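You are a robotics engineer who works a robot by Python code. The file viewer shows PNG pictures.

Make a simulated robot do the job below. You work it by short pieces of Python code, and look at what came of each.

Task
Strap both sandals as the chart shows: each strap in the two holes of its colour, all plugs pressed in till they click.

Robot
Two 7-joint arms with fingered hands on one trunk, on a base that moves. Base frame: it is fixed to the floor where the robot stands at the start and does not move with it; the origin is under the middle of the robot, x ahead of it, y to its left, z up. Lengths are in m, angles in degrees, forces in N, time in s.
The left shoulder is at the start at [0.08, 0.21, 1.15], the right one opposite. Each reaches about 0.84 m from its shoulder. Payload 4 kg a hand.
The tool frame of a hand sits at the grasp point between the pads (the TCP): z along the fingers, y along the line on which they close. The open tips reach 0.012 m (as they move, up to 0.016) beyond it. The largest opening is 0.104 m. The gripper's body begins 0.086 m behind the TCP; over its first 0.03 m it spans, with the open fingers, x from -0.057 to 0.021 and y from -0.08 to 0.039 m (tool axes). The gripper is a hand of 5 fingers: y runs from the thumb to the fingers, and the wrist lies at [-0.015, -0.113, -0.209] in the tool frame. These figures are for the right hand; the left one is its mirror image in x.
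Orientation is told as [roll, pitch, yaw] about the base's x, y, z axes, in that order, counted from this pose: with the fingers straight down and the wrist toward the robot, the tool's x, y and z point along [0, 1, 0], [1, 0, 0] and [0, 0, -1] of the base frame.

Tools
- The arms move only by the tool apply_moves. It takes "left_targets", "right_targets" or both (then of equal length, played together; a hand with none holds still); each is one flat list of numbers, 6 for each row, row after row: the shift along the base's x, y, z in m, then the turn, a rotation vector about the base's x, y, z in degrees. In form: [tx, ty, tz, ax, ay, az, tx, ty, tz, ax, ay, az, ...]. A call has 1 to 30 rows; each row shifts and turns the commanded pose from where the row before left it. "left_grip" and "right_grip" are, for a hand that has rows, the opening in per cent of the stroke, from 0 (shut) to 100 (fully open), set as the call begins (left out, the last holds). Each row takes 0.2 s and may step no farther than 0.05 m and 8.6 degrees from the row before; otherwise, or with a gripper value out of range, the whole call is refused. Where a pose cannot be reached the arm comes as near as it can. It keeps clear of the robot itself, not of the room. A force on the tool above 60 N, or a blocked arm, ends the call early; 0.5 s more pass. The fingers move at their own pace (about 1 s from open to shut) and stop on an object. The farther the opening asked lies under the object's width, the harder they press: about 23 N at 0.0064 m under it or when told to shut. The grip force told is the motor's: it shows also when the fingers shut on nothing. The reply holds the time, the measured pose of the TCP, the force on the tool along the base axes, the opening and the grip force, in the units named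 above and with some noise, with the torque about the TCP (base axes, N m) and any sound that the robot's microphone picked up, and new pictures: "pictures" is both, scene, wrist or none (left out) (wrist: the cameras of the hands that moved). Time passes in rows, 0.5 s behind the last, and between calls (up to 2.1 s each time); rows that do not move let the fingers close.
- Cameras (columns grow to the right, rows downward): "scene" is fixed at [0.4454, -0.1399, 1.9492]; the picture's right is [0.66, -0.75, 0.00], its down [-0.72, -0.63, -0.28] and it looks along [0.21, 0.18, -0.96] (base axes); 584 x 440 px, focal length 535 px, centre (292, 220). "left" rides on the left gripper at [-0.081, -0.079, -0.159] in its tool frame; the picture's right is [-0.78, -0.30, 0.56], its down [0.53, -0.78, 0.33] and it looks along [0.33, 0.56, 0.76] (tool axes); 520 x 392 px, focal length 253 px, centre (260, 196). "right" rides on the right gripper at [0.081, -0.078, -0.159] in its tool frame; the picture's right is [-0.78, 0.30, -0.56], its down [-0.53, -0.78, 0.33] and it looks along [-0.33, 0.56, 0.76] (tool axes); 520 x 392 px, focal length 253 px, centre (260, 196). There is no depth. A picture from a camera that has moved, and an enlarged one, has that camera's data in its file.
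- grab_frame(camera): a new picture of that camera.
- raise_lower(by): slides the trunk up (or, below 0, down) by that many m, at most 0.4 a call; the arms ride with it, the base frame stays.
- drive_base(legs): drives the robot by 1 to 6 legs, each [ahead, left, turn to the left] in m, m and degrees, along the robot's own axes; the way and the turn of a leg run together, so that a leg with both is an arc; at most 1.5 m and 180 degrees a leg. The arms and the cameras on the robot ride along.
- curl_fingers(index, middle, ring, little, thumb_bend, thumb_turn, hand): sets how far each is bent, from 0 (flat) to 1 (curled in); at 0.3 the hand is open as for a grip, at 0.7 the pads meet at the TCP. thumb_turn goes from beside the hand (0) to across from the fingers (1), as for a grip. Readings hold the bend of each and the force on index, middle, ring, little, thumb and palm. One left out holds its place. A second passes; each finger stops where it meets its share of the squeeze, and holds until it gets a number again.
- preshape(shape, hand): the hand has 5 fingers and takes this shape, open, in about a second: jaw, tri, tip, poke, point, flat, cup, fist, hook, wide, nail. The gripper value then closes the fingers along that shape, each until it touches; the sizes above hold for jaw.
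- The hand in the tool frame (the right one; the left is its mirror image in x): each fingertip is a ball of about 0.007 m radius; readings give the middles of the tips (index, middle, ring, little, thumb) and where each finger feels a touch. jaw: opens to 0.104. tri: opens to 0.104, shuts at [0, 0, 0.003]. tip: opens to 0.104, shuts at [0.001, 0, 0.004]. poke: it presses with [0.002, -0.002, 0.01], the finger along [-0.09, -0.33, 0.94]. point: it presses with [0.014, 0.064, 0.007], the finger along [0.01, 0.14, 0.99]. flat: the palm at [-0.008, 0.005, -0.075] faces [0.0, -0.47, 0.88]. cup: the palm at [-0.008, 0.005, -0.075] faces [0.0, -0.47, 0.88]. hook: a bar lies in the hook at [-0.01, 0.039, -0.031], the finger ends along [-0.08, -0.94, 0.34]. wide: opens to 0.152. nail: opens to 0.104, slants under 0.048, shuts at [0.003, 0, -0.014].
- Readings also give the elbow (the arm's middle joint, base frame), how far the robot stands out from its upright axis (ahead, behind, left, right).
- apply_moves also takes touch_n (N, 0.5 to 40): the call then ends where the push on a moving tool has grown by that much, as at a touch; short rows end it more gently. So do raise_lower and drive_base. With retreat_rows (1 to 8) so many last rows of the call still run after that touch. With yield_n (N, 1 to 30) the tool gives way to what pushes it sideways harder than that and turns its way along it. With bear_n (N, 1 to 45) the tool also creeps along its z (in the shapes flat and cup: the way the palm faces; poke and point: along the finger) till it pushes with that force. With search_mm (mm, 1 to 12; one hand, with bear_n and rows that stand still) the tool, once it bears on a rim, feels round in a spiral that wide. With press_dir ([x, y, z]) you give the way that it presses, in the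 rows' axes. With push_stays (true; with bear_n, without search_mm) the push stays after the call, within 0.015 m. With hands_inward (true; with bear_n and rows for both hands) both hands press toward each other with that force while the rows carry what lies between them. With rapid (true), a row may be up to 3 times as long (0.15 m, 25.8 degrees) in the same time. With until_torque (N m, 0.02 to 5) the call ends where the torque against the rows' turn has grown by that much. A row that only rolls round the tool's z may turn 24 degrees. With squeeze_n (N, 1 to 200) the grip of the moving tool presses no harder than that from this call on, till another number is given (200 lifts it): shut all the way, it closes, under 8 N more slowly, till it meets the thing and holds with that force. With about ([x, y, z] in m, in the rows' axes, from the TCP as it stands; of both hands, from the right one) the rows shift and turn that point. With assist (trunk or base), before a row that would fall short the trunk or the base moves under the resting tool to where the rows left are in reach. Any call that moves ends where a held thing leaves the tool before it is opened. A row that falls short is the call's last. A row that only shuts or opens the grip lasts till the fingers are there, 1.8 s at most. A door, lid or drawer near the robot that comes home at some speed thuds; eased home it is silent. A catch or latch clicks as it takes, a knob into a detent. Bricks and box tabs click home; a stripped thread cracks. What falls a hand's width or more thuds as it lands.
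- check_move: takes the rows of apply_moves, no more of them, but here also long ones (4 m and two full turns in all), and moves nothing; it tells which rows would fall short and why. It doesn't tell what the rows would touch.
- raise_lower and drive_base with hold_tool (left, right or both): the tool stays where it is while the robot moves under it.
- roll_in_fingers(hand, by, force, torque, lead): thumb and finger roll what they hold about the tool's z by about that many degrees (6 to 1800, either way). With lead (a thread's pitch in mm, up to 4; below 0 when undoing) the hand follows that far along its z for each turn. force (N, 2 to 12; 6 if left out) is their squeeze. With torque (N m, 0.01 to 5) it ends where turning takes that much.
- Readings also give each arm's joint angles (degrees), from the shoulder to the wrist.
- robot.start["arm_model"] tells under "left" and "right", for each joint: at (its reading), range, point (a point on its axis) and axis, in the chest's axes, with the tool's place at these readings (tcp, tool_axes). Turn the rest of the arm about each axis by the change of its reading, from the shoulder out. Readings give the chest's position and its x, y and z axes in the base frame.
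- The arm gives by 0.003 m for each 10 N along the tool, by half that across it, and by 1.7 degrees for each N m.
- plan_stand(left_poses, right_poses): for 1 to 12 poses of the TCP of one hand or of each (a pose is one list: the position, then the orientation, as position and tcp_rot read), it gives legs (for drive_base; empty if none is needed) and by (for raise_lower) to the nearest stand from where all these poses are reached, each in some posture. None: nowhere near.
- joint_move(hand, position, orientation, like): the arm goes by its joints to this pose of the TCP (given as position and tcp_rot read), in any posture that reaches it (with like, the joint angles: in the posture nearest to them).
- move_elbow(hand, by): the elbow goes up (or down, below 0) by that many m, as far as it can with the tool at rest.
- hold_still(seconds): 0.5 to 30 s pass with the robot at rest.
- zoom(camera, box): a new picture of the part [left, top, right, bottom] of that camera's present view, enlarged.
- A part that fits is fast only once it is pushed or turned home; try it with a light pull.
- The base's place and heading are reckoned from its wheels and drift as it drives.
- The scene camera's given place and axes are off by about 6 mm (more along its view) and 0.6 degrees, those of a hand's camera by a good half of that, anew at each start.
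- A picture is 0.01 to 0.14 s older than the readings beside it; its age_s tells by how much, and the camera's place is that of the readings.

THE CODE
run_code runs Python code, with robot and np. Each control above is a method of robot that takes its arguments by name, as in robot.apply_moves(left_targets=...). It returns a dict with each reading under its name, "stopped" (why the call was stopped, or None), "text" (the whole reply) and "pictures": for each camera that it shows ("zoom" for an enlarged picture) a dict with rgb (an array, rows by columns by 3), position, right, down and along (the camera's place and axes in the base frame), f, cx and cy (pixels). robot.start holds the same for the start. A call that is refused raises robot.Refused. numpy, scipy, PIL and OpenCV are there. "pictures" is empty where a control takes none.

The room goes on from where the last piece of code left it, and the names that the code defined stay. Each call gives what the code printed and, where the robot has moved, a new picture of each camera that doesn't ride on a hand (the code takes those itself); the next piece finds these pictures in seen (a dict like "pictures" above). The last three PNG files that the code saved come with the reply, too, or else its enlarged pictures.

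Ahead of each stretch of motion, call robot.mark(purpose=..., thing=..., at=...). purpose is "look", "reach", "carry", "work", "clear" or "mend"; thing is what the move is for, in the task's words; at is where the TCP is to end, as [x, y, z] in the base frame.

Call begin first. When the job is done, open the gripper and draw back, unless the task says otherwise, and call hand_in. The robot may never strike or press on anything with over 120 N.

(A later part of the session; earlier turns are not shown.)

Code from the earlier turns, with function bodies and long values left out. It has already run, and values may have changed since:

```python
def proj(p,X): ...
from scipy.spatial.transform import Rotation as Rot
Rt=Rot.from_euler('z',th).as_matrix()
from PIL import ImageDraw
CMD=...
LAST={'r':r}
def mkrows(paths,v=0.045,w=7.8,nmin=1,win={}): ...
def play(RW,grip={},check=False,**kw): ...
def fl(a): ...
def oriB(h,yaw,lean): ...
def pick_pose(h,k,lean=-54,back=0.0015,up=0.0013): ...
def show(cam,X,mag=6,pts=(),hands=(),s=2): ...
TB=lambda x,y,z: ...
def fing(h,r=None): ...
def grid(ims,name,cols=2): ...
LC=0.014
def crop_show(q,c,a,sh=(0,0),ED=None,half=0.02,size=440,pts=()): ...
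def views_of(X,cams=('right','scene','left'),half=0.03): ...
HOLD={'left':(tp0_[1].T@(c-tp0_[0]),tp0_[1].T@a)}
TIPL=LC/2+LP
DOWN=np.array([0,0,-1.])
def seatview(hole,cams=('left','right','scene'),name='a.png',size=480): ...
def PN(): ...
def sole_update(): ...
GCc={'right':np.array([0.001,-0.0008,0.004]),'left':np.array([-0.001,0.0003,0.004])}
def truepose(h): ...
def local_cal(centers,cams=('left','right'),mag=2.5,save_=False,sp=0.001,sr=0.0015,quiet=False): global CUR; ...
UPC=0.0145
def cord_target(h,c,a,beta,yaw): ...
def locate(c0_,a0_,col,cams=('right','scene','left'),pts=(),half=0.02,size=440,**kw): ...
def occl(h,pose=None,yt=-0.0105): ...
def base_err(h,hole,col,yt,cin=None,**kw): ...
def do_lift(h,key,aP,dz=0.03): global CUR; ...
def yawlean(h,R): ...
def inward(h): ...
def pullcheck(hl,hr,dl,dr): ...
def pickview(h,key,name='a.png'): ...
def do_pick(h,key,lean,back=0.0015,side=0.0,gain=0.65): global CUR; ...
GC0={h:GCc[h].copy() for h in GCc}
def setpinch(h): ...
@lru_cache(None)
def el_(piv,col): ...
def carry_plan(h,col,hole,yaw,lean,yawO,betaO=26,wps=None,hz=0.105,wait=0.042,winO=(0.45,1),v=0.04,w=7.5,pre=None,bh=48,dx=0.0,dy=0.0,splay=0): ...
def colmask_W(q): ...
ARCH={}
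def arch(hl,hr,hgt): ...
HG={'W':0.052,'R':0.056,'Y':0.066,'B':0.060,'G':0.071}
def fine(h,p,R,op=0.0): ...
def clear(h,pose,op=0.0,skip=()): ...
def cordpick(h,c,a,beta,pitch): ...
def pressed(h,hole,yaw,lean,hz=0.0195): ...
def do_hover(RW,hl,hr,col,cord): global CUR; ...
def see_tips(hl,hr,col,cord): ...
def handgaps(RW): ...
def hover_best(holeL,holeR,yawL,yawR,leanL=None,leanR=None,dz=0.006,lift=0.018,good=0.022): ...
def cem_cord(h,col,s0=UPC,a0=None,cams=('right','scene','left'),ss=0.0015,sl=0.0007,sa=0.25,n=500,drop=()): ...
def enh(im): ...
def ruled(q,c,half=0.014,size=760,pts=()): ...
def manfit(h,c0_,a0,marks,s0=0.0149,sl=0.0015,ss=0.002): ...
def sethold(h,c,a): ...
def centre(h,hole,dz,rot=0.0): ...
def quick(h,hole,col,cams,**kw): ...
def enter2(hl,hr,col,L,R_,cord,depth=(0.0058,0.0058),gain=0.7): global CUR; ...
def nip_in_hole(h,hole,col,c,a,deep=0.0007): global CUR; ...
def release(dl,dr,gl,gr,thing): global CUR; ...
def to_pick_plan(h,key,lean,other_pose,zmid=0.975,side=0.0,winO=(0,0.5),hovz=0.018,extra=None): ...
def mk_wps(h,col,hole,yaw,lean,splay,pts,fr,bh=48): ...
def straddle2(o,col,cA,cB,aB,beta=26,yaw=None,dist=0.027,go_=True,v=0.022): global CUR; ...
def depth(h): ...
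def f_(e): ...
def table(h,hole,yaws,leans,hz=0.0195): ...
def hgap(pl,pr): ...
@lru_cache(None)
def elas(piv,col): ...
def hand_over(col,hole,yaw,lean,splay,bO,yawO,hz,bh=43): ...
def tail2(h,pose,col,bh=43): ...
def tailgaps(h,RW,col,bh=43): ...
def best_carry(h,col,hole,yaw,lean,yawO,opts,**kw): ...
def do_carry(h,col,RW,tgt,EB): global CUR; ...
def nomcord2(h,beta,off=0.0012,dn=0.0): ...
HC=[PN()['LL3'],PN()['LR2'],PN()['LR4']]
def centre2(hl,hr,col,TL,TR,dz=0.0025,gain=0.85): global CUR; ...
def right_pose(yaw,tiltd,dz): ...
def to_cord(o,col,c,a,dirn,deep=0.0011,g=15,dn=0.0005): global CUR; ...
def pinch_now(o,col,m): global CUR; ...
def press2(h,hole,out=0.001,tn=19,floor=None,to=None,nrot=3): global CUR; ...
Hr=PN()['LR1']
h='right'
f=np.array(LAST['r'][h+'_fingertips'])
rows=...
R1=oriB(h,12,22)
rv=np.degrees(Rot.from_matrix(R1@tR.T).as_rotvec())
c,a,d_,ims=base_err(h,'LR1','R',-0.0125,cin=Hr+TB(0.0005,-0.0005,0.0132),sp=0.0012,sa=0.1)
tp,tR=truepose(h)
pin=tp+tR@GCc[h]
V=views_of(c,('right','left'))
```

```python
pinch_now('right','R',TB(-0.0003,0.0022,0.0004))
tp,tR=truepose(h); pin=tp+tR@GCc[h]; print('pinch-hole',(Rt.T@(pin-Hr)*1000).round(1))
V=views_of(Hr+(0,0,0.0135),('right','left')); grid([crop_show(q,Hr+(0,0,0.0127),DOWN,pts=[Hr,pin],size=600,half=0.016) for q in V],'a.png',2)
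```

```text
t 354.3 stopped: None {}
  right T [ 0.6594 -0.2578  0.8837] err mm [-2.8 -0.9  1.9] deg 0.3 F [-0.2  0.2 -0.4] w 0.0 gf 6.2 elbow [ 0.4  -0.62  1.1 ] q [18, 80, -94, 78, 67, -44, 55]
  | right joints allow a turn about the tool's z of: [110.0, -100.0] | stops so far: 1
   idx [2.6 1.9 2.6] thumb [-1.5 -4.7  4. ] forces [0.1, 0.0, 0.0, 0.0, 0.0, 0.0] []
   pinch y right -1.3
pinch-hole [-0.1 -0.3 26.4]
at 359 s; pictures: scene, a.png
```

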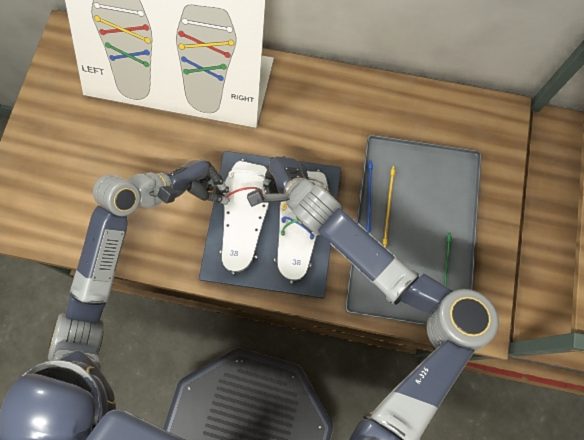

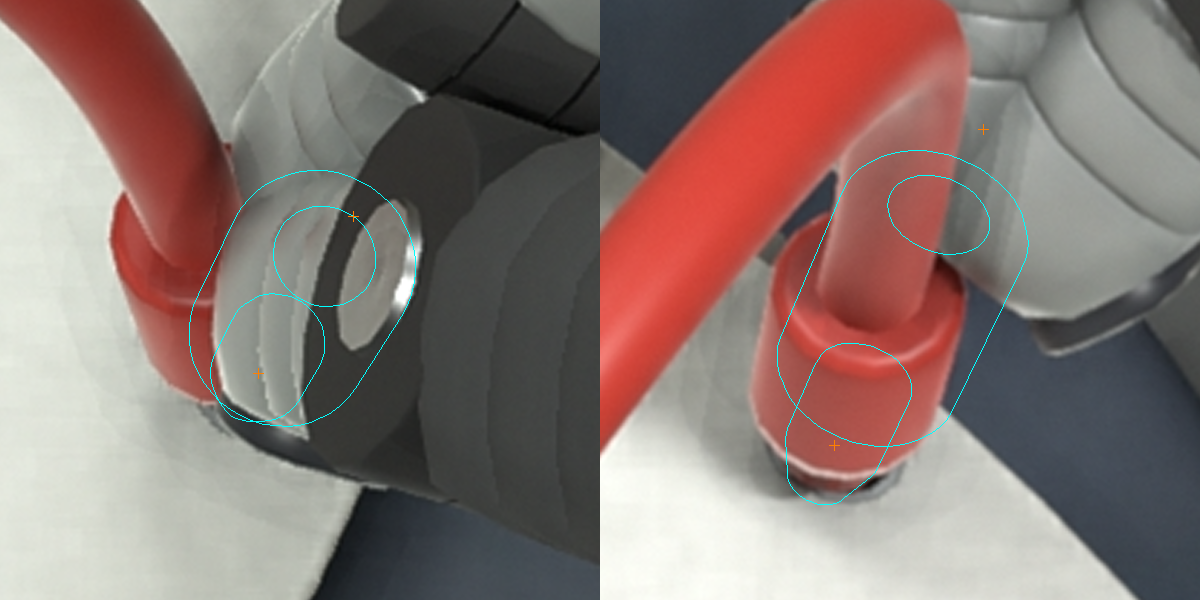

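```python
local_cal(HC); a0=TB(0.1,-0.33,-0.94); c0_=Hr+(0,0,-0.003)-a0*TIPL
c,a,ims=locate(c0_,a0,'R',cams=('right','left'),sp=0.0012,sa=0.1,occ=occl(h,None,-0.005),pts=[Hr],size=560); grid(ims,'a.png',2)
print('tip',(Rt.T@(c+TIPL*a-Hr)*1000).round(1),'cord',(Rt.T@(c-UPC*a-Hr)*1000).round(1))
for yaw in (8,14,20):
    for b in (22,26):
        gp=cord_target(h,c,a,b,yaw); print(yaw,b,np.round(yawlean(h,gp[1])),'hands %.3f'%hgap(tuple(CMD['left']),gp),clear(h,gp,5)[0])
```

```text
corr left 5 holes [-0.1  0.6 -0.7] rms 0.25 | right 5 holes [0.3 0.2 0.3] rms 0.24
 plug [ 0.6581 -0.2497  0.865 ] axisT [ 0.149 -0.341 -0.928] tilt from down 21.9 score 13
tip [ 1.4 -1.7 -2.4] cord [-3.2  8.8 26.1]
8 22 [10.  1. -5.] hands 0.026 [(np.float64(0.7), 'LW', 'index'), (np.float64(33.9), 'RY', 'little')]
8 26 [11.  5. -5.] hands 0.038 [(np.float64(0.9), 'LW', 'index'), (np.float64(29.8), 'RR', 'little')]
14 22 [15.  0. -3.] hands 0.034 [(np.float64(-0.8), 'LW', 'index'), (np.float64(36.2), 'RR', 'little')]
14 26 [16.  4. -3.] hands 0.039 [(np.float64(-0.6), 'LW', 'index'), (np.float64(31.9), 'RR', 'little')]
20 22 [20.  0. -1.] hands 0.039 [(np.float64(-1.5), 'LW', 'index'), (np.float64(35.6), 'RY', 'thumb')]
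20 26 [21.  4. -1.] hands 0.039 [(np.float64(-1.7), 'LW', 'index'), (np.float64(33.2), 'RY', 'thumb')]
at 364 s; pictures: a.png
```

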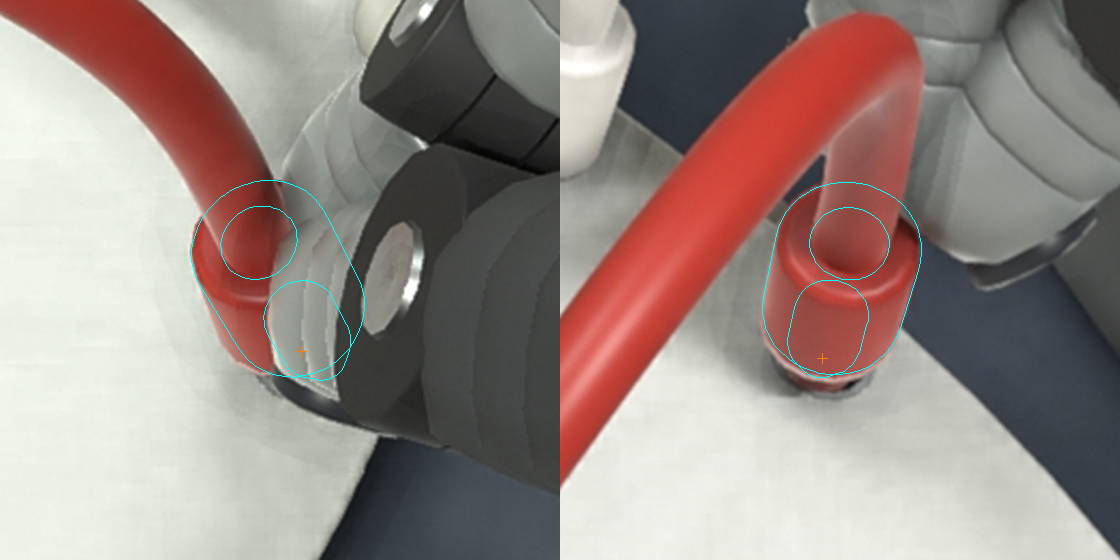

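```python
GCc[h]=GC0[h].copy(); tp,tR=truepose(h); d_=Hr+TB(0.0004,0.0012,0.0277)-(tp+tR@GC0[h]); print((Rt.T@d_*1000).round(1))
r=play({h:np.array([np.r_[d_*0.5,0,0,0],np.r_[d_*0.5,0,0,0]])},{h:9}); CUR={}; fing(h); local_cal(HC)
def cord_in_hole(h,hole,col,cin=None,a0=DOWN,sa=0.15):
    Hh=PN()[hole]; cams=('right','left')
    c,a,ims=locate(Hh+(0,0,0.013) if cin is None else cin,a0,col,cams=cams,sp=0.0015,sa=sa,occ=occl(h,None,-0.0135))
    tp,tR=truepose(h); pin=tp+tR@GC0[h]; e=c-UPC*a-pin
    print('   tip-hole',(Rt.T@(c+TIPL*a-Hh)*1000).round(1),'cord-hole',(Rt.T@(c-UPC*a-Hh)*1000).round(1),'pinch-hole',(Rt.T@(pin-Hh)*1000).round(1),'cord-pinch inward %.1f side %.1f up %.1f'%(e@inward(h)*1000,e@tR[:,1]*1000,e[2]*1000))
    grid([crop_show(q,c,a,pts=[Hh,pin,c-UPC*a],size=600,half=0.018) for q in views_of(c,cams)],'a.png',2); return c,a,e
c,a,e=cord_in_hole(h,'LR1','R')
```

```text
[0.  1.4 1.4]
t 366.8 stopped: None {}
  right T [ 0.6615 -0.256   0.8834] err mm [-0.7 -0.5  0.3] deg 0.2 F [0.2 0.6 0.3] w 0.0068 gf 0.0 elbow [ 0.41 -0.62  1.1 ] q [18, 80, -94, 77, 67, -44, 55]
  | right joints allow a turn about the tool's z of: [110.0, -100.0] | stops so far: 1
   idx [ 0.7 11.9  5.2] thumb [  0.1 -12.3   2.9] forces [0.0, 0.0, 0.0, 0.0, 0.0, 0.0] []
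   corr left 5 holes [-0.1  0.7 -0.7] rms 0.26 | right 5 holes [-0.1  1.2  0.4] rms 0.35
 plug [ 0.6581 -0.2507  0.8656] axisT [ 0.091 -0.232 -0.969] tilt from down 14.4 score 12
   tip-hole [ 0.5 -0.9 -2.5] cord-hole [-2.3  6.3 27.4] pinch-hole [ 0.8  0.8 28.3] cord-pinch inward 6.0 side -1.9 up -0.9
at 371 s; pictures: scene, a.png
```

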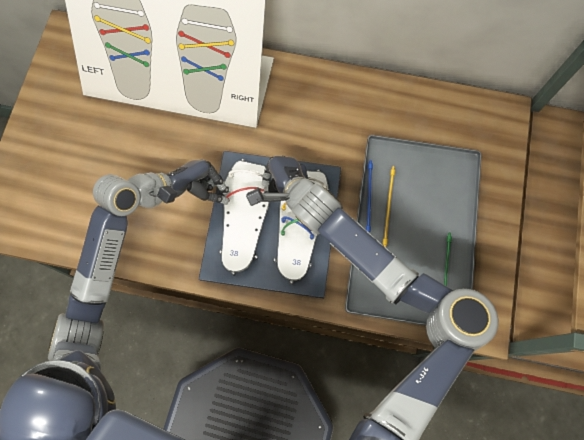

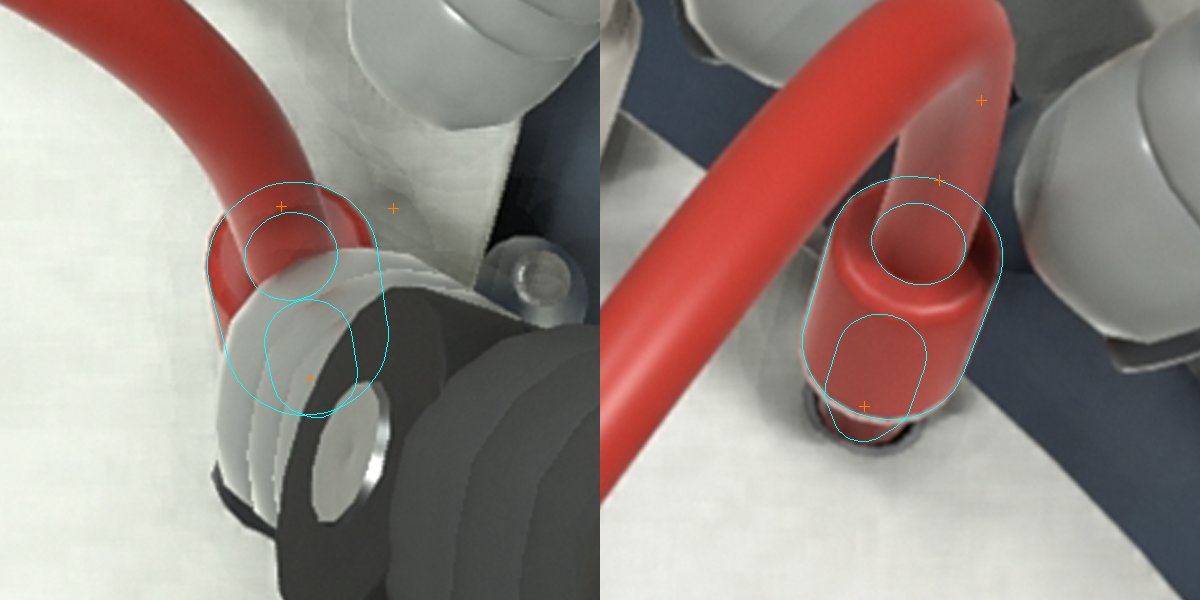

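```python
tp,tR=truepose(h); R1=oriB(h,12,10.5); rv=np.degrees(Rot.from_matrix(R1@tR.T).as_rotvec())
d_=c-UPC*a+inward(h)*0.0004+tR[:,1]*0.0006-R1@GC0[h]-tp; print((Rt.T@d_*1000).round(1),hgap(tuple(CMD['left']),(tp+d_,R1)))
r=play({h:np.array([np.r_[d_*0.5,rv*0.5]]*2)}); CUR={}; local_cal(HC)
c,a,e=cord_in_hole(h,'LR1','R',c,a,0.06)
if abs(e@inward(h)+0.0003)<0.0009 and abs(e[2])<0.002:
    play({h:np.zeros((3,6))},{h:0},squeeze_n=6); CUR={}; fing(h); local_cal(HC,quiet=True); setpinch(h)
    tp,tR=truepose(h); pin=tp+tR@GCc[h]; print('pinch-hole',(Rt.T@(pin-Hr)*1000).round(1))
    grid([crop_show(q,c,a,pts=[Hr,pin],size=600,half=0.018) for q in views_of(c,('right','left'))],'b.png',2)
```

```text
[-2.8  6.6 -0.5] 0.04212893326987251
t 374.6 stopped: None {}
  right T [ 0.6564 -0.2495  0.8816] err mm [-3.  -0.6 -1. ] deg 0.4 F [0.1 0.8 0.4] w 0.0091 gf 0.1 elbow [ 0.42 -0.59  1.13] q [12, 85, -97, 78, 60, -51, 62]
  | right joints allow a turn about the tool's z of: [100.0, -100.0] | stops so far: 1
   corr left 5 holes [-1.  -0.8  0.7] rms 0.41 | right 5 holes [-0.8 -0.6  0.9] rms 0.35
 plug [ 0.6581 -0.2505  0.866 ] axisT [ 0.112 -0.21  -0.971] tilt from down 13.8 score 14
   tip-hole [ 0.8 -0.4 -2.1] cord-hole [-2.7  6.1 27.8] pinch-hole [-2.7  6.6 25.9] cord-pinch inward -0.5 side -0.1 up 1.8
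t 381.2 stopped: None {}
  right T [ 0.6564 -0.2493  0.8818] err mm [-3.1 -0.5 -0.8] deg 0.3 F [-0.7  0.4  1.4] w 0.0 gf 6.0 elbow [ 0.42 -0.59  1.13] q [12, 85, -97, 78, 60, -51, 62]
  | right joints allow a turn about the tool's z of: [100.0, -100.0] | stops so far: 1
   idx [1.2 5.8 4.9] thumb [ 0.7 -8.3  4. ] forces [0.2, 0.0, 0.1, 0.0, 0.0, 0.0] []
   pinch y right -1.2
pinch-hole [-3.1  6.6 26.2]
at 381 s; pictures: scene, a.png, b.png
```

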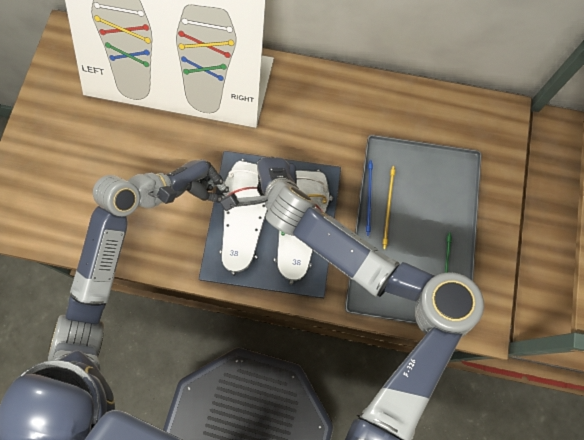

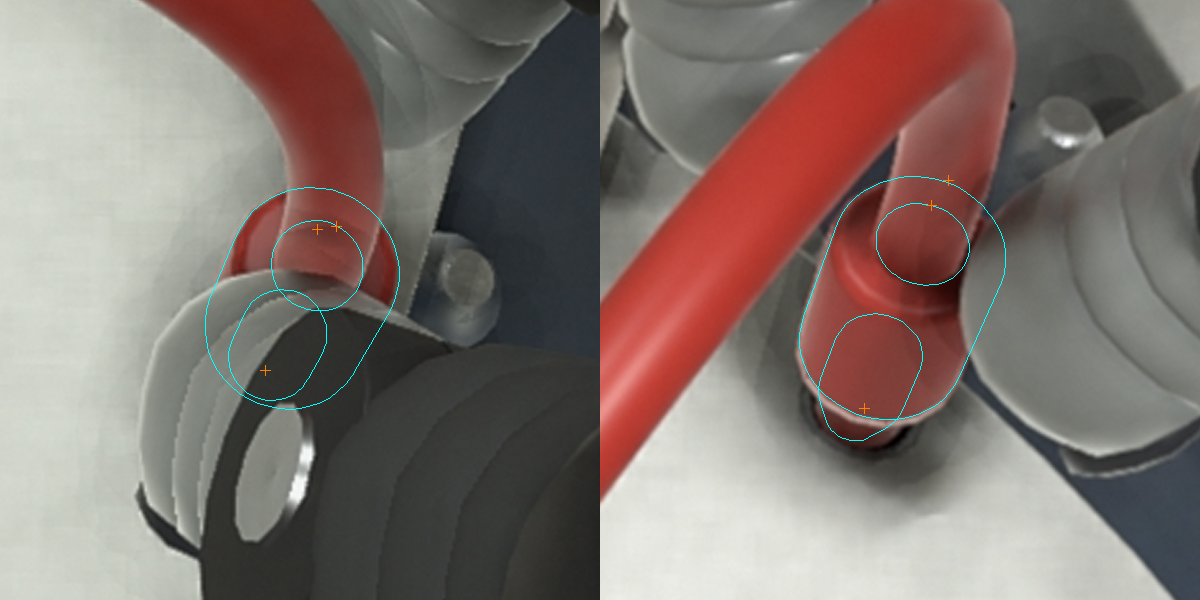

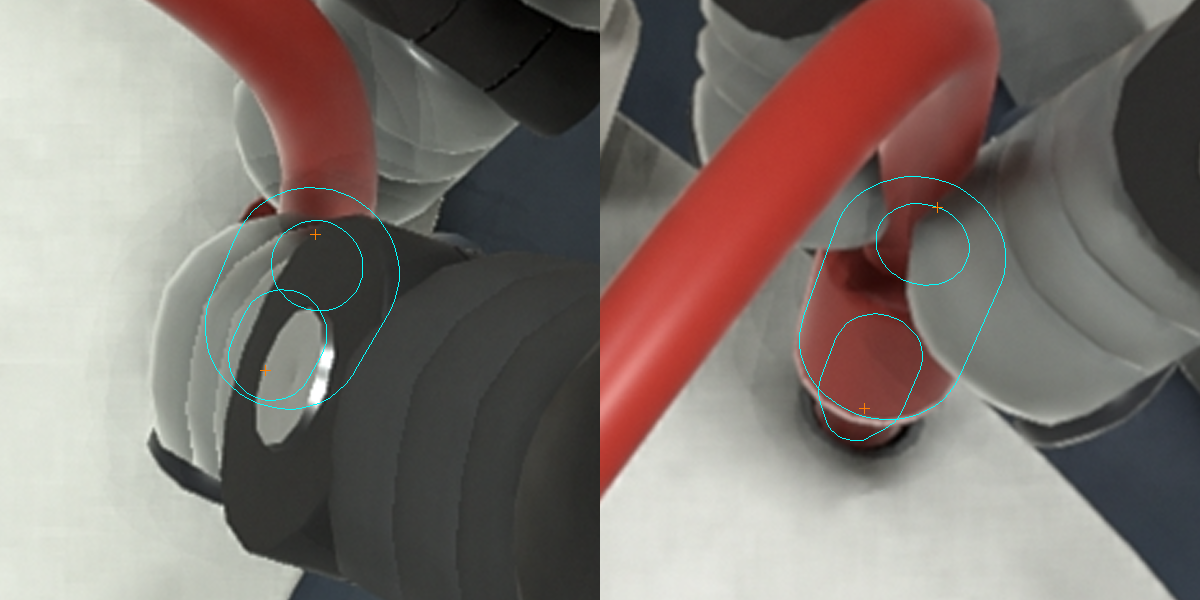

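```python
robot.mark(purpose='work',thing='press the red plug home in its hole',at=fl(Hr+(0,0,0.022)))
tp,tR=truepose(h); R1=oriB(h,12,26.5); rv=np.degrees(Rot.from_matrix(R1@tR.T).as_rotvec())
d_=Hr+TB(-0.0005,0.0006,0.0255)-R1@GCc[h]-tp; print((Rt.T@d_*1000).round(1),rv.round(1))
r=play({h:np.array([np.r_[d_/3,rv/3]]*3)}); CUR={}; fing(h); local_cal(HC)
tp,tR=truepose(h); pin=tp+tR@GCc[h]; print('pinch-hole',(Rt.T@(pin-Hr)*1000).round(1))
V=views_of(Hr+(0,0,0.0135),('right','left')); grid([crop_show(q,Hr+(0,0,0.0127),DOWN,pts=[Hr,pin],size=600,half=0.016) for q in V],'a.png',2)
```

```text
[ 2.8 -7.  -1.3] [11.1 11.5  0.1]
t 382.3 stopped: None {}
  right T [ 0.6604 -0.2571  0.882 ] err mm [-1.8 -1.3  0.7] deg 0.3 F [ 0.3 -0.7  2.2] w 0.0 gf 5.7 elbow [ 0.4  -0.63  1.09] q [21, 78, -94, 78, 70, -40, 52]
  | right joints allow a turn about the tool's z of: [110.0, -90.0] | stops so far: 1
   idx [0.5 4.7 4.4] thumb [  0.1 -10.2   4.1] forces [0.0, 0.0, 0.1, 0.0, 0.0, 0.0] []
   corr left 5 holes [-1.  -0.8  0.6] rms 0.41 | right 5 holes [ 0.4 -0.5  0.9] rms 0.32
pinch-hole [-0.4  0.3 26.3]
at 382 s; pictures: scene, a.png
```

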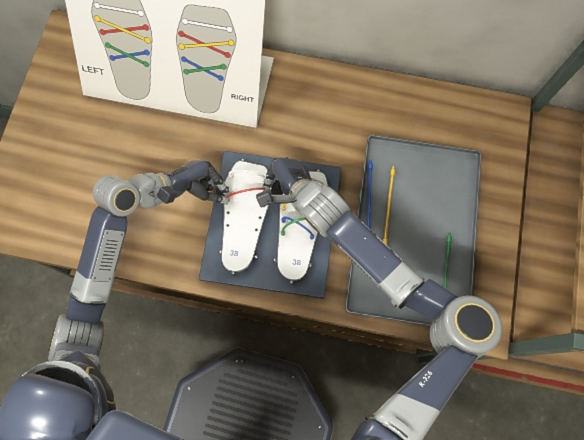

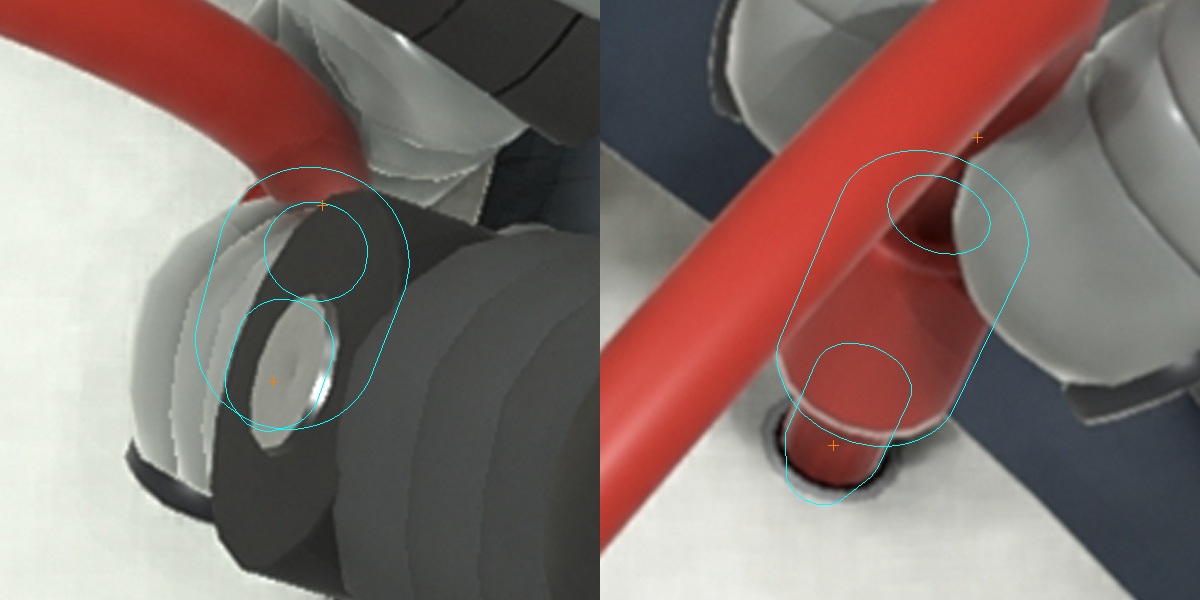

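```python
def press3(h,hole,start=0.0,ramp=0.0015,tn=19,floor=None,to=None,nrot=3,fx=0.0):
    global CUR
    tp,tR=truepose(h); Hh=PN()[hole]; d=tp+tR@GCc[h]-Hh; print('   pinch - hole',(Rt.T@d*1000).round(1),np.round(yawlean(h,tR)))
    d=d+inward(h)*start; rv=np.zeros(3); sh=np.zeros(3)
    if to is not None:
        R1=oriB(h,*to); rv=np.degrees(Rot.from_matrix(R1@tR.T).as_rotvec()); sh=(tR-R1)@GCc[h]
    robot.mark(purpose='work',thing='press the plug home in its hole',at=fl(tp-(d[0],d[1],d[2]-0.019)))
    floor=floor or (0.0125 if h=='left' else 0.011)
    tot=d[2]-floor-0.0005*max(LAST['r'][h+'_contact_force'][2],0); n=int(np.ceil((tot-0.0005)/0.0023)); st=(tot-0.0005)/n
    rows=np.array([[-d[0]*0.75,-d[1]*0.75,-0.0005,0,0,0],[-d[0]*0.25,-d[1]*0.25,-st,0,0,0]]+[[0,0,-st,0,0,0]]*(n-1)+[[0]*6],float)
    rows[:nrot]+=np.r_[sh,rv]/nrot; rows[1:5,:3]+=(-inward(h)*ramp+TB(fx,0,0))/4
    r=play({h:rows},touch_n=tn); CUR={}; fing(h); local_cal(HC,quiet=True)
    tp,tR=truepose(h); print('   pressed %.1f mm; pinch - hole'%(tot*1000),(Rt.T@(tp+tR@GCc[h]-Hh)*1000).round(1)); seatview(hole); return r
r=press3('right','LR1',start=-0.0003,ramp=0.0015,fx=-0.0008)
```

```text
pinch - hole [-0.4  0.3 26.3] [12. 27. -0.]
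t 384.1 stopped: None {'heard': 'snap'}
  right T [ 0.6605 -0.2565  0.8729] err mm [-1.6  0.8  5.8] deg 0.9 F [-0.   0.9 10.3] w 0.0 gf 5.2 elbow [ 0.39 -0.63  1.09] q [21, 77, -94, 77, 69, -38, 52]
  | right joints allow a turn about the tool's z of: [110.0, -10.0] | heard: snap | stops so far: 1
   idx [2.3 4.1 4.7] thumb [  1.5 -10.3   4.1] forces [1.4, 0.0, 0.0, 0.1, 0.8, 0.0] [('right_touch', [[-0.0011, 0.0029, 0.0091], None, None, None, [-0.0017, -0.0058, 0.0085]])]
   pressed 14.2 mm; pinch - hole [-0.4  0.  17.5]
at 384 s; pictures: scene, a.png
```

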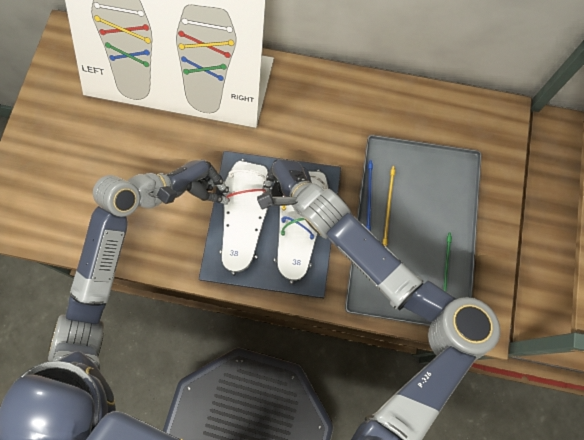

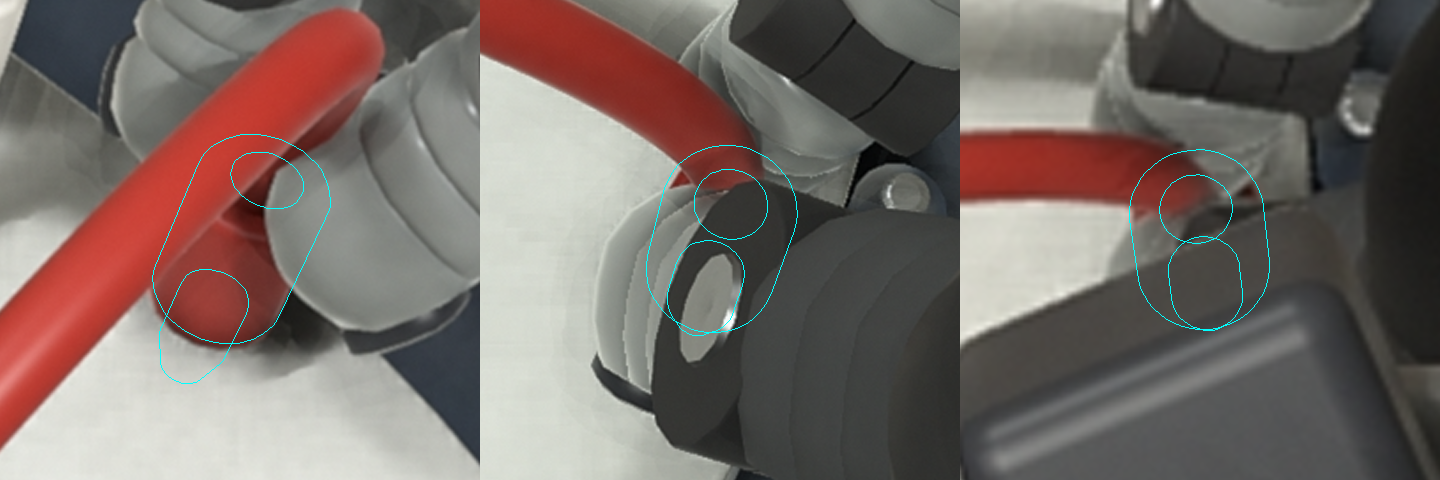

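```python
r=pullcheck('LL2','LR1',0.0128,0.0122)
```

```text
t 385.6 stopped: None {}
  left T [ 0.6333 -0.1709  0.8802] err mm [-1.   0.5 -0.3] deg 0.1 F [ 1.1 -1.7 -1.1] w 0.0002 gf 2.8 elbow [0.29 0.06 0.89] q [52, 33, -49, 92, 63, -73, 13]
  right T [ 0.6595 -0.2578  0.8791] err mm [-2.6 -0.5 -0.2] deg 0.3 F [-0.6  1.3 -1. ] w 0.0 gf 3.7 elbow [ 0.39 -0.63  1.09] q [21, 77, -94, 78, 69, -40, 52]
  | left joints allow a turn about the tool's z of: [120.0, -170.0] | right joints allow a turn about the tool's z of: [110.0, -90.0] | stops so far: 1
   mean F [1.14, -1.1, -1.21] [-1.7, 0.65, -0.75]
   left pinch-hole [-1.7  1.  24.1]
   right pinch-hole [-1.8 -1.  20.5]
at 386 s; pictures: scene, a.png
```

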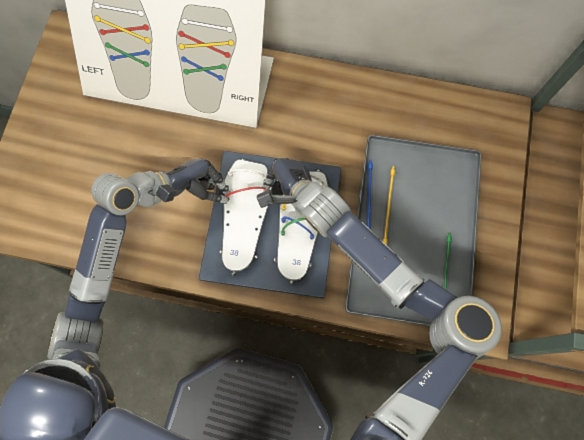

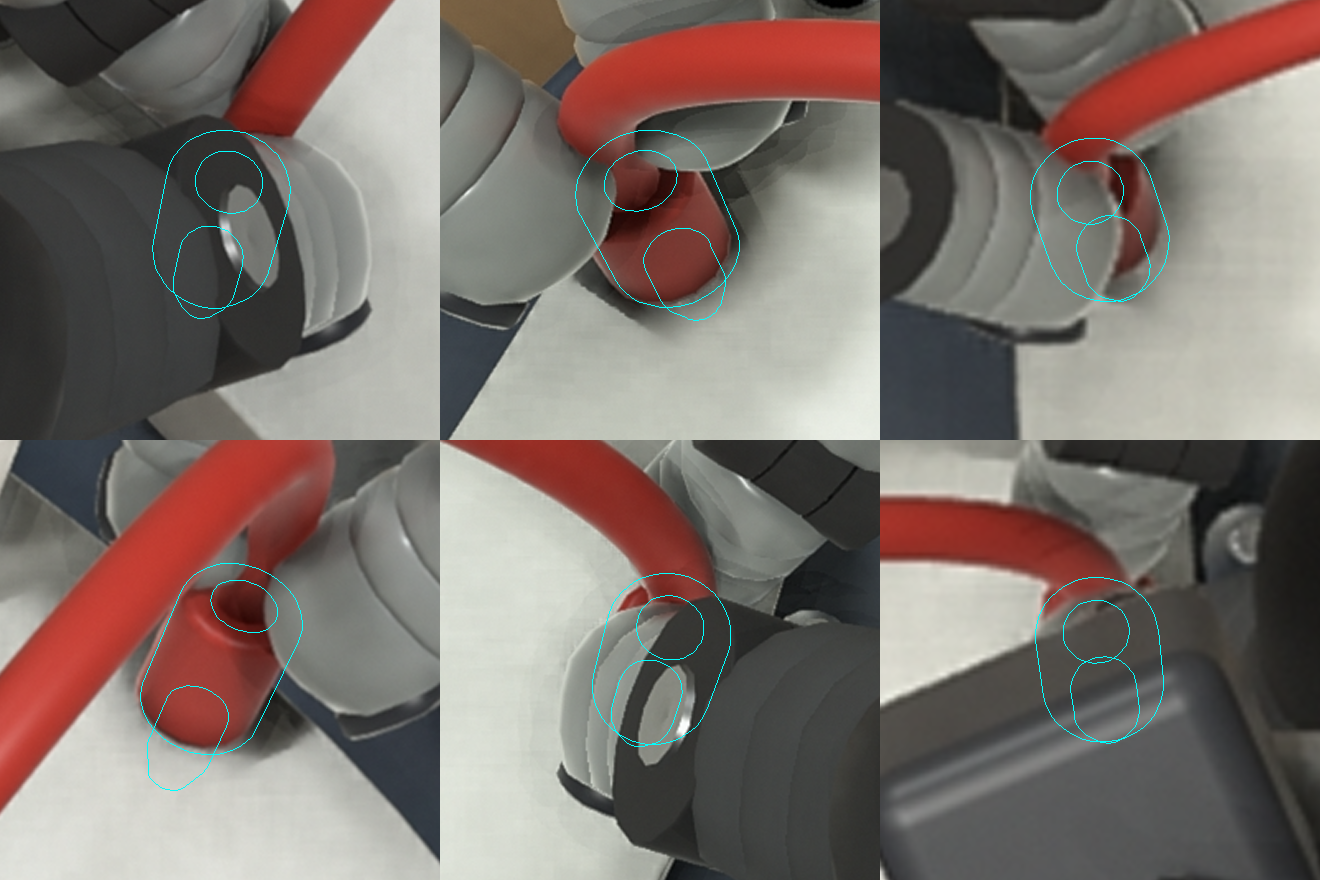

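```python
release(0.002,0.001,16,11,'red strap'); ARCH['LR']=('LL2','LR1',HG['R'])
WAITL=(TB(0.665,-0.125,0.975),oriB('left',-20,15))
for key in ('Y1a','G2a'):
    pp,aP=pick_pose('right',key,-54); print(key,(Rt.T@pp[0]).round(3),np.round(yawlean('right',pp[1])))
    P_,win,g,ok,hov,aP=to_pick_plan('right',key,-54,WAITL,zmid=0.99)
```

```text
t 386.3 stopped: None {}
  left T [ 0.6326 -0.1721  0.8785] err mm [-1.7 -0.7  0. ] deg 0.1 F [ 1.3 -1.5 -1.1] w 0.0002 gf 2.9 elbow [0.29 0.06 0.89] q [52, 33, -49, 92, 63, -73, 13]
  right T [ 0.6611 -0.2582  0.8781] err mm [-1.  -0.9 -0.2] deg 0.3 F [-0.5  1.6 -0.8] w 0.0 gf 3.4 elbow [ 0.39 -0.63  1.09] q [21, 77, -94, 78, 69, -40, 52]
  | left joints allow a turn about the tool's z of: [120.0, -170.0] | right joints allow a turn about the tool's z of: [110.0, -90.0] | stops so far: 1
t 387.5 stopped: None {}
  left T [ 0.6323 -0.1718  0.8788] err mm [-2.  -0.4  0.3] deg 0.1 F [-0.7  0.9 -0.1] w 0.0148 gf 0.1 elbow [0.29 0.06 0.89] q [52, 33, -49, 92, 63, -73, 13]
  right T [ 0.6613 -0.2581  0.8786] err mm [-0.8 -0.8  0.3] deg 0.3 F [-0.7 -0.   0.1] w 0.0123 gf 0.1 elbow [ 0.39 -0.63  1.09] q [21, 77, -94, 78, 69, -40, 52]
  | left joints allow a turn about the tool's z of: [120.0, -170.0] | right joints allow a turn about the tool's z of: [110.0, -90.0] | stops so far: 1
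Y1a [ 0.756 -0.527  0.833] [ 90. -54.  -0.]
  sim left 16 rows q [45, 60, -50, 92, 59, -86, 17] err 0.0000 margin 29 elbow [0.38 0.11 0.99] gaps: table 0.054 post 0.643 shelf 0.624
  sim right 16 rows q [42, 58, -72, 57, 106, -44, -129] err 0.0000 margin 36 elbow [ 0.3  -0.68  0.99] gaps: table 0.068 post 0.035 shelf 0.058
  arm-arm gap min 0.057 at row 0, end 0.324
    16 rows gap 0.057 True arch gaps {'right': [np.float64(7.4), np.float64(30.3), np.float64(38.2), np.float64(48.2), np.float64(61.9), np.float64(64.4), np.float64(71.6), np.float64(80.7), np.float64(89.7), np.float64(100.5), np.float64(109.2), np.float64(105.4)], 'left': [np.float64(4.9), np.float64(15.8), np.float64(37.2), np.float64(50.1), np.float64(61.9), np.float64(70.4), np.float64(77.8), np.float64(81.2), np.float64(81.2), np.float64(81.2), np.float64(81.2), np.float64(81.2)]} ([(np.float64(102.6), 'RW', 'index'), (np.float64(104.4), 'RY', 'index')], 'low 0.824 thumb at [ 0.758 -0.541  0.831]')
G2a [ 0.618 -0.665  0.833] [ 89. -54.   0.]
  sim left 16 rows q [45, 60, -50, 92, 59, -86, 17] err 0.0000 margin 29 elbow [0.38 0.11 0.99] gaps: table 0.054 post 0.643 shelf 0.624
  sim right 16 rows q [75, 54, -76, 71, 110, -62, -140] err 0.0000 margin 32 elbow [ 0.16 -0.71  0.97] gaps: table 0.089 post -0.022 shelf -0.030
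  arm-arm gap min 0.057 at row 0, end 0.469
    16 rows gap -1.000 True arch gaps {'right': [np.float64(7.3), np.float64(30.3), np.float64(29.2), np.float64(43.0), np.float64(65.6), np.float64(74.9), np.float64(91.0), np.float64(111.7), np.float64(135.2), np.float64(160.8), np.float64(182.9), np.float64(196.2)], 'left': [np.float64(4.9), np.float64(15.8), np.float64(37.2), np.float64(50.1), np.float64(61.9), np.float64(70.4), np.float64(77.8), np.float64(81.2), np.float64(81.2), np.float64(81.2), np.float64(81.2), np.float64(81.2)]} ([(np.float64(245.2), 'RR', 'index'), (np.float64(245.7), 'RY', 'index')], 'low 0.824 thumb at [ 0.621 -0.679  0.831]')
at 388 s; pictures: scene
```

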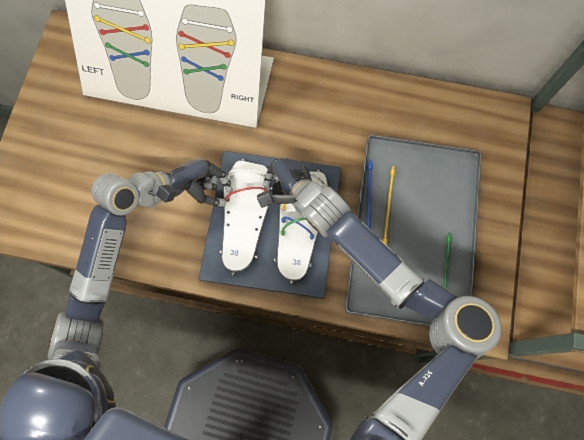

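```python
P_,win,g,ok,hov,aP=to_pick_plan('right','Y1a',-54,WAITL,zmid=0.99)
if g>0.03 and ok:
    robot.mark(purpose='reach',thing='yellow strap',at=fl(hov[0]))
    play(mkrows(P_,win=win),{'left':16,'right':11}); CUR={}
    pickview('right','Y1a'); sole_update()
    q,im=show('scene',TB(0.635,-0.275,0.87),4,[],s=1.6); d=ImageDraw.Draw(im)
    for k,v in ARCH.items():
        for X,r_ in arch(*v)[:25]: x,y=proj(q,X)*1.6; d.ellipse([x-1.5,y-1.5,x+1.5,y+1.5],fill=(255,0,255))
    im.save('b.png')
```

```text
sim left 16 rows q [45, 60, -50, 92, 59, -86, 17] err 0.0000 margin 29 elbow [0.38 0.11 0.99] gaps: table 0.054 post 0.643 shelf 0.624
  sim right 16 rows q [42, 58, -72, 57, 106, -44, -129] err 0.0000 margin 36 elbow [ 0.3  -0.68  0.99] gaps: table 0.068 post 0.035 shelf 0.058
  arm-arm gap min 0.057 at row 0, end 0.324
    16 rows gap 0.057 True arch gaps {'right': [np.float64(7.4), np.float64(30.3), np.float64(38.2), np.float64(48.2), np.float64(61.9), np.float64(64.4), np.float64(71.6), np.float64(80.7), np.float64(89.7), np.float64(100.5), np.float64(109.2), np.float64(105.4)], 'left': [np.float64(4.9), np.float64(15.8), np.float64(37.2), np.float64(50.1), np.float64(61.9), np.float64(70.4), np.float64(77.8), np.float64(81.2), np.float64(81.2), np.float64(81.2), np.float64(81.2), np.float64(81.2)]} ([(np.float64(102.6), 'RW', 'index'), (np.float64(104.4), 'RY', 'index')], 'low 0.824 thumb at [ 0.758 -0.541  0.831]')
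t 391.8 stopped: None {}
  right T [ 0.7556 -0.5244  0.8505] err mm [-0.2  2.7 -0.3] deg 0.5 F [-0.8  0.1  0.6] w 0.0123 gf 0.1 elbow [ 0.29 -0.68  0.99] q [43, 58, -72, 59, 106, -44, -128]
  left T [ 0.6623 -0.1267  0.9755] err mm [-2.7 -1.7  0.5] deg 0.2 F [ 0.1  0.1 -0.2] w 0.0148 gf 0.1 elbow [0.38 0.11 0.99] q [46, 60, -50, 93, 60, -86, 18]
  | left joints allow a turn about the tool's z of: [110.0, -150.0] | right joints allow a turn about the tool's z of: [90.0, -210.0] | stops so far: 1
   soles {'L': [0.9, -1.7, np.float64(-0.68), 6], 'R': [-0.8, -0.4, np.float64(-0.22), 0]}
at 392 s; pictures: scene, a.png, b.png
```

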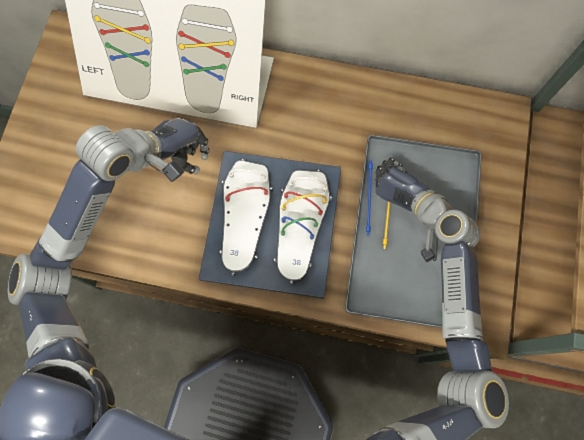

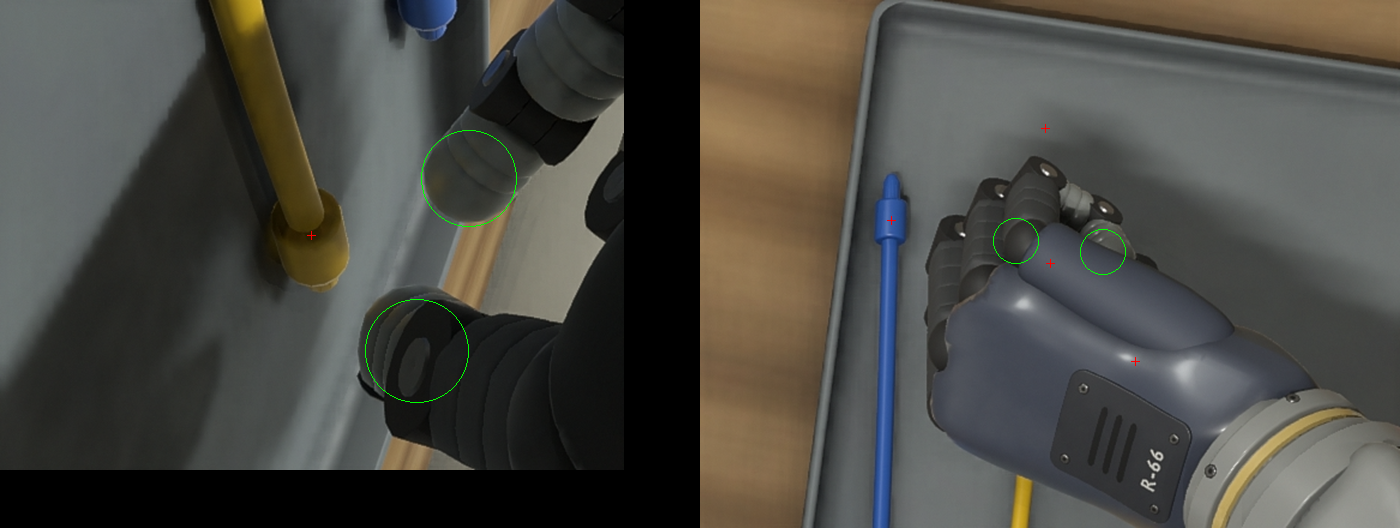

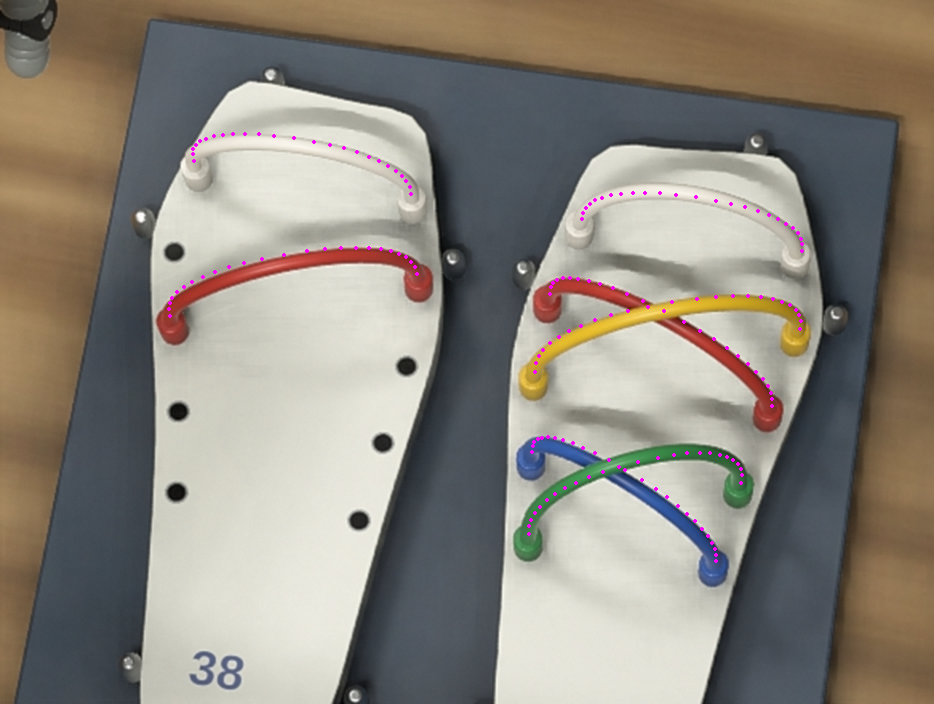

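```python
aP,e=do_pick('right','Y1a',-54); fing('right'); pickview('right','Y1a')
```

```text
t 393.8 stopped: stopped in row 7 (right hand): the force on the tool changed by as much as was asked; the commanded pose now lies on the row's line, as far along as the tool got {}
  right T [ 0.7552 -0.5281  0.8341] err mm [-0.6 -1.3  3.3] deg 0.3 F [-0.3  0.8  1.1] w 0.0124 gf 0.0 elbow [ 0.29 -0.68  0.98] q [42, 57, -71, 57, 106, -44, -131]
  | right joints allow a turn about the tool's z of: [90.0, -210.0] | stops so far: 1 | stopped in row 7 (right hand): the force on the tool changed by as much as was asked; the commanded pose now lies on the row's line, as far along as the tool got
   pinch - plug [-0.6 -1.3  2.8] along -0.6 side -1.3
   idx [ 0.6 12.9  3.3] thumb [ -0.4 -14.1   2.9] forces [0.3, 0.1, 0.0, 0.0, 0.1, 0.0] [('right_touch', [[0.0033, 0.0148, 0.0122], None, None, None, None])]
at 394 s; pictures: scene, a.png
```

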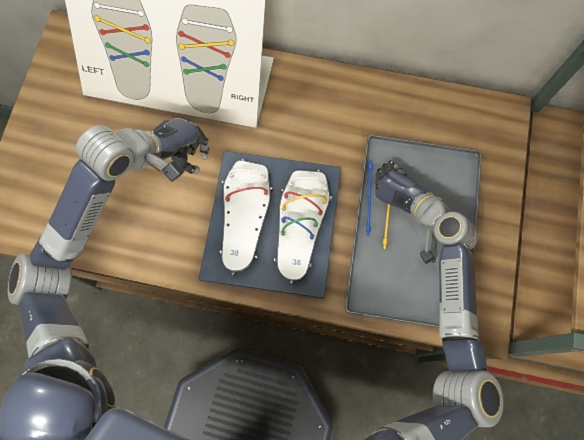

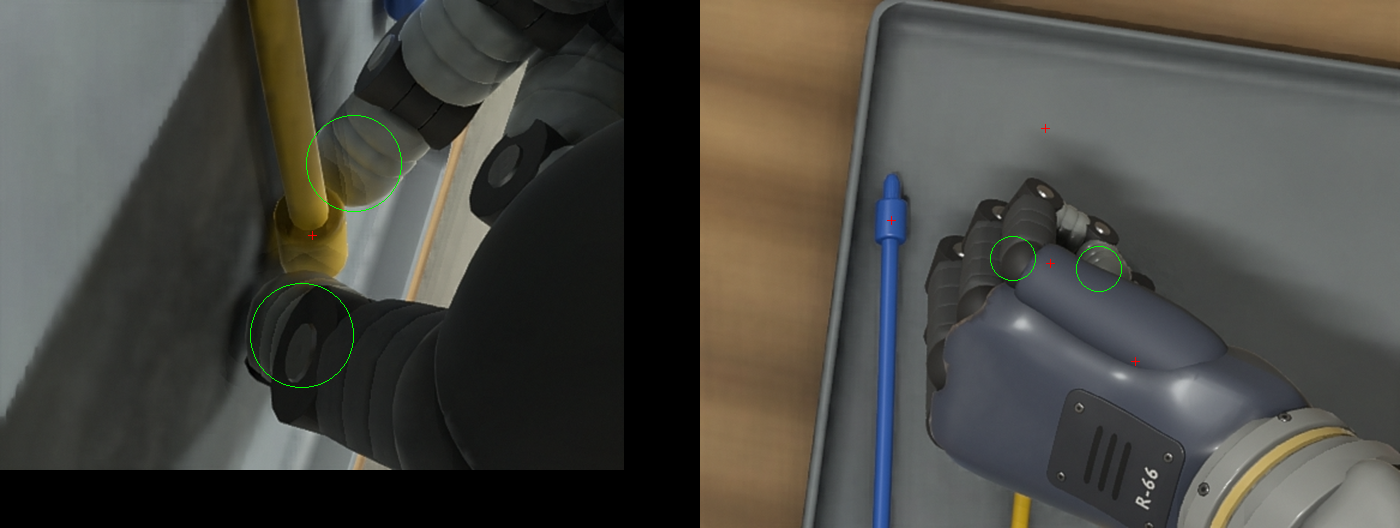

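```python
h='right'
r=play({h:np.array([[0,0,-0.0008,0,0,0],np.zeros(6),np.zeros(6)])},{h:0},squeeze_n=4.8); fing(h); print(depth(h))
f=np.array(r[h+'_fingertips']); F=r[h+'_finger forces']
if 0.0168<f[0,1]-f[4,1]<0.0225 and F[0]>1.5 and F[4]>1.5:
    do_lift(h,'Y1a',aP); print(depth(h),HOLD[h])
pickview('right','Y1a')
```

```text
t 394.9 stopped: None {}
  right T [ 0.7551 -0.5279  0.8342] err mm [-0.6 -1.   4.2] deg 0.2 F [0.1 1.1 3.6] w 0.0067 gf 4.9 elbow [ 0.29 -0.67  0.98] q [42, 57, -71, 56, 106, -44, -131]
  | right joints allow a turn about the tool's z of: [90.0, -210.0] | stops so far: 1
   idx [ 1.2 10.4  3.8] thumb [ 0.5 -9.6  2.5] forces [6.0, 0.0, 0.1, 0.1, 3.7, 0.0] [('right_touch', [[0.0024, 0.0089, 0.0069], None, None, None, [0.002, -0.0034, 0.0034]])]
('gap 20.0 touch offset', array([1.3, 2.3, 2. ]))
t 396.1 stopped: None {}
  right T [ 0.7524 -0.5271  0.8631] err mm [-0.4 -0.3  3.1] deg 0.3 F [ 0.7  0.  -0.2] w 0.0059 gf 2.9 elbow [ 0.29 -0.68  0.99] q [44, 59, -72, 61, 103, -44, -125]
  | right joints allow a turn about the tool's z of: [360.0, -210.0] | stops so far: 1
   idx [ 1.2 10.4  3.8] thumb [ 0.5 -9.6  2.5] forces [2.6, 0.0, 0.1, 0.0, 2.4, 0.0] [('right_touch', [[0.0014, 0.0049, 0.0048], None, None, None, [0.0018, -0.0047, 0.0031]])]
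('gap 20.0 touch offset', array([ 0.7, -0.3,  0.8])) (array([0.00201186, 0.00041849, 0.00569092]), array([-0.5890943 ,  0.00364644,  0.80805607]))
at 396 s; pictures: scene, a.png
```

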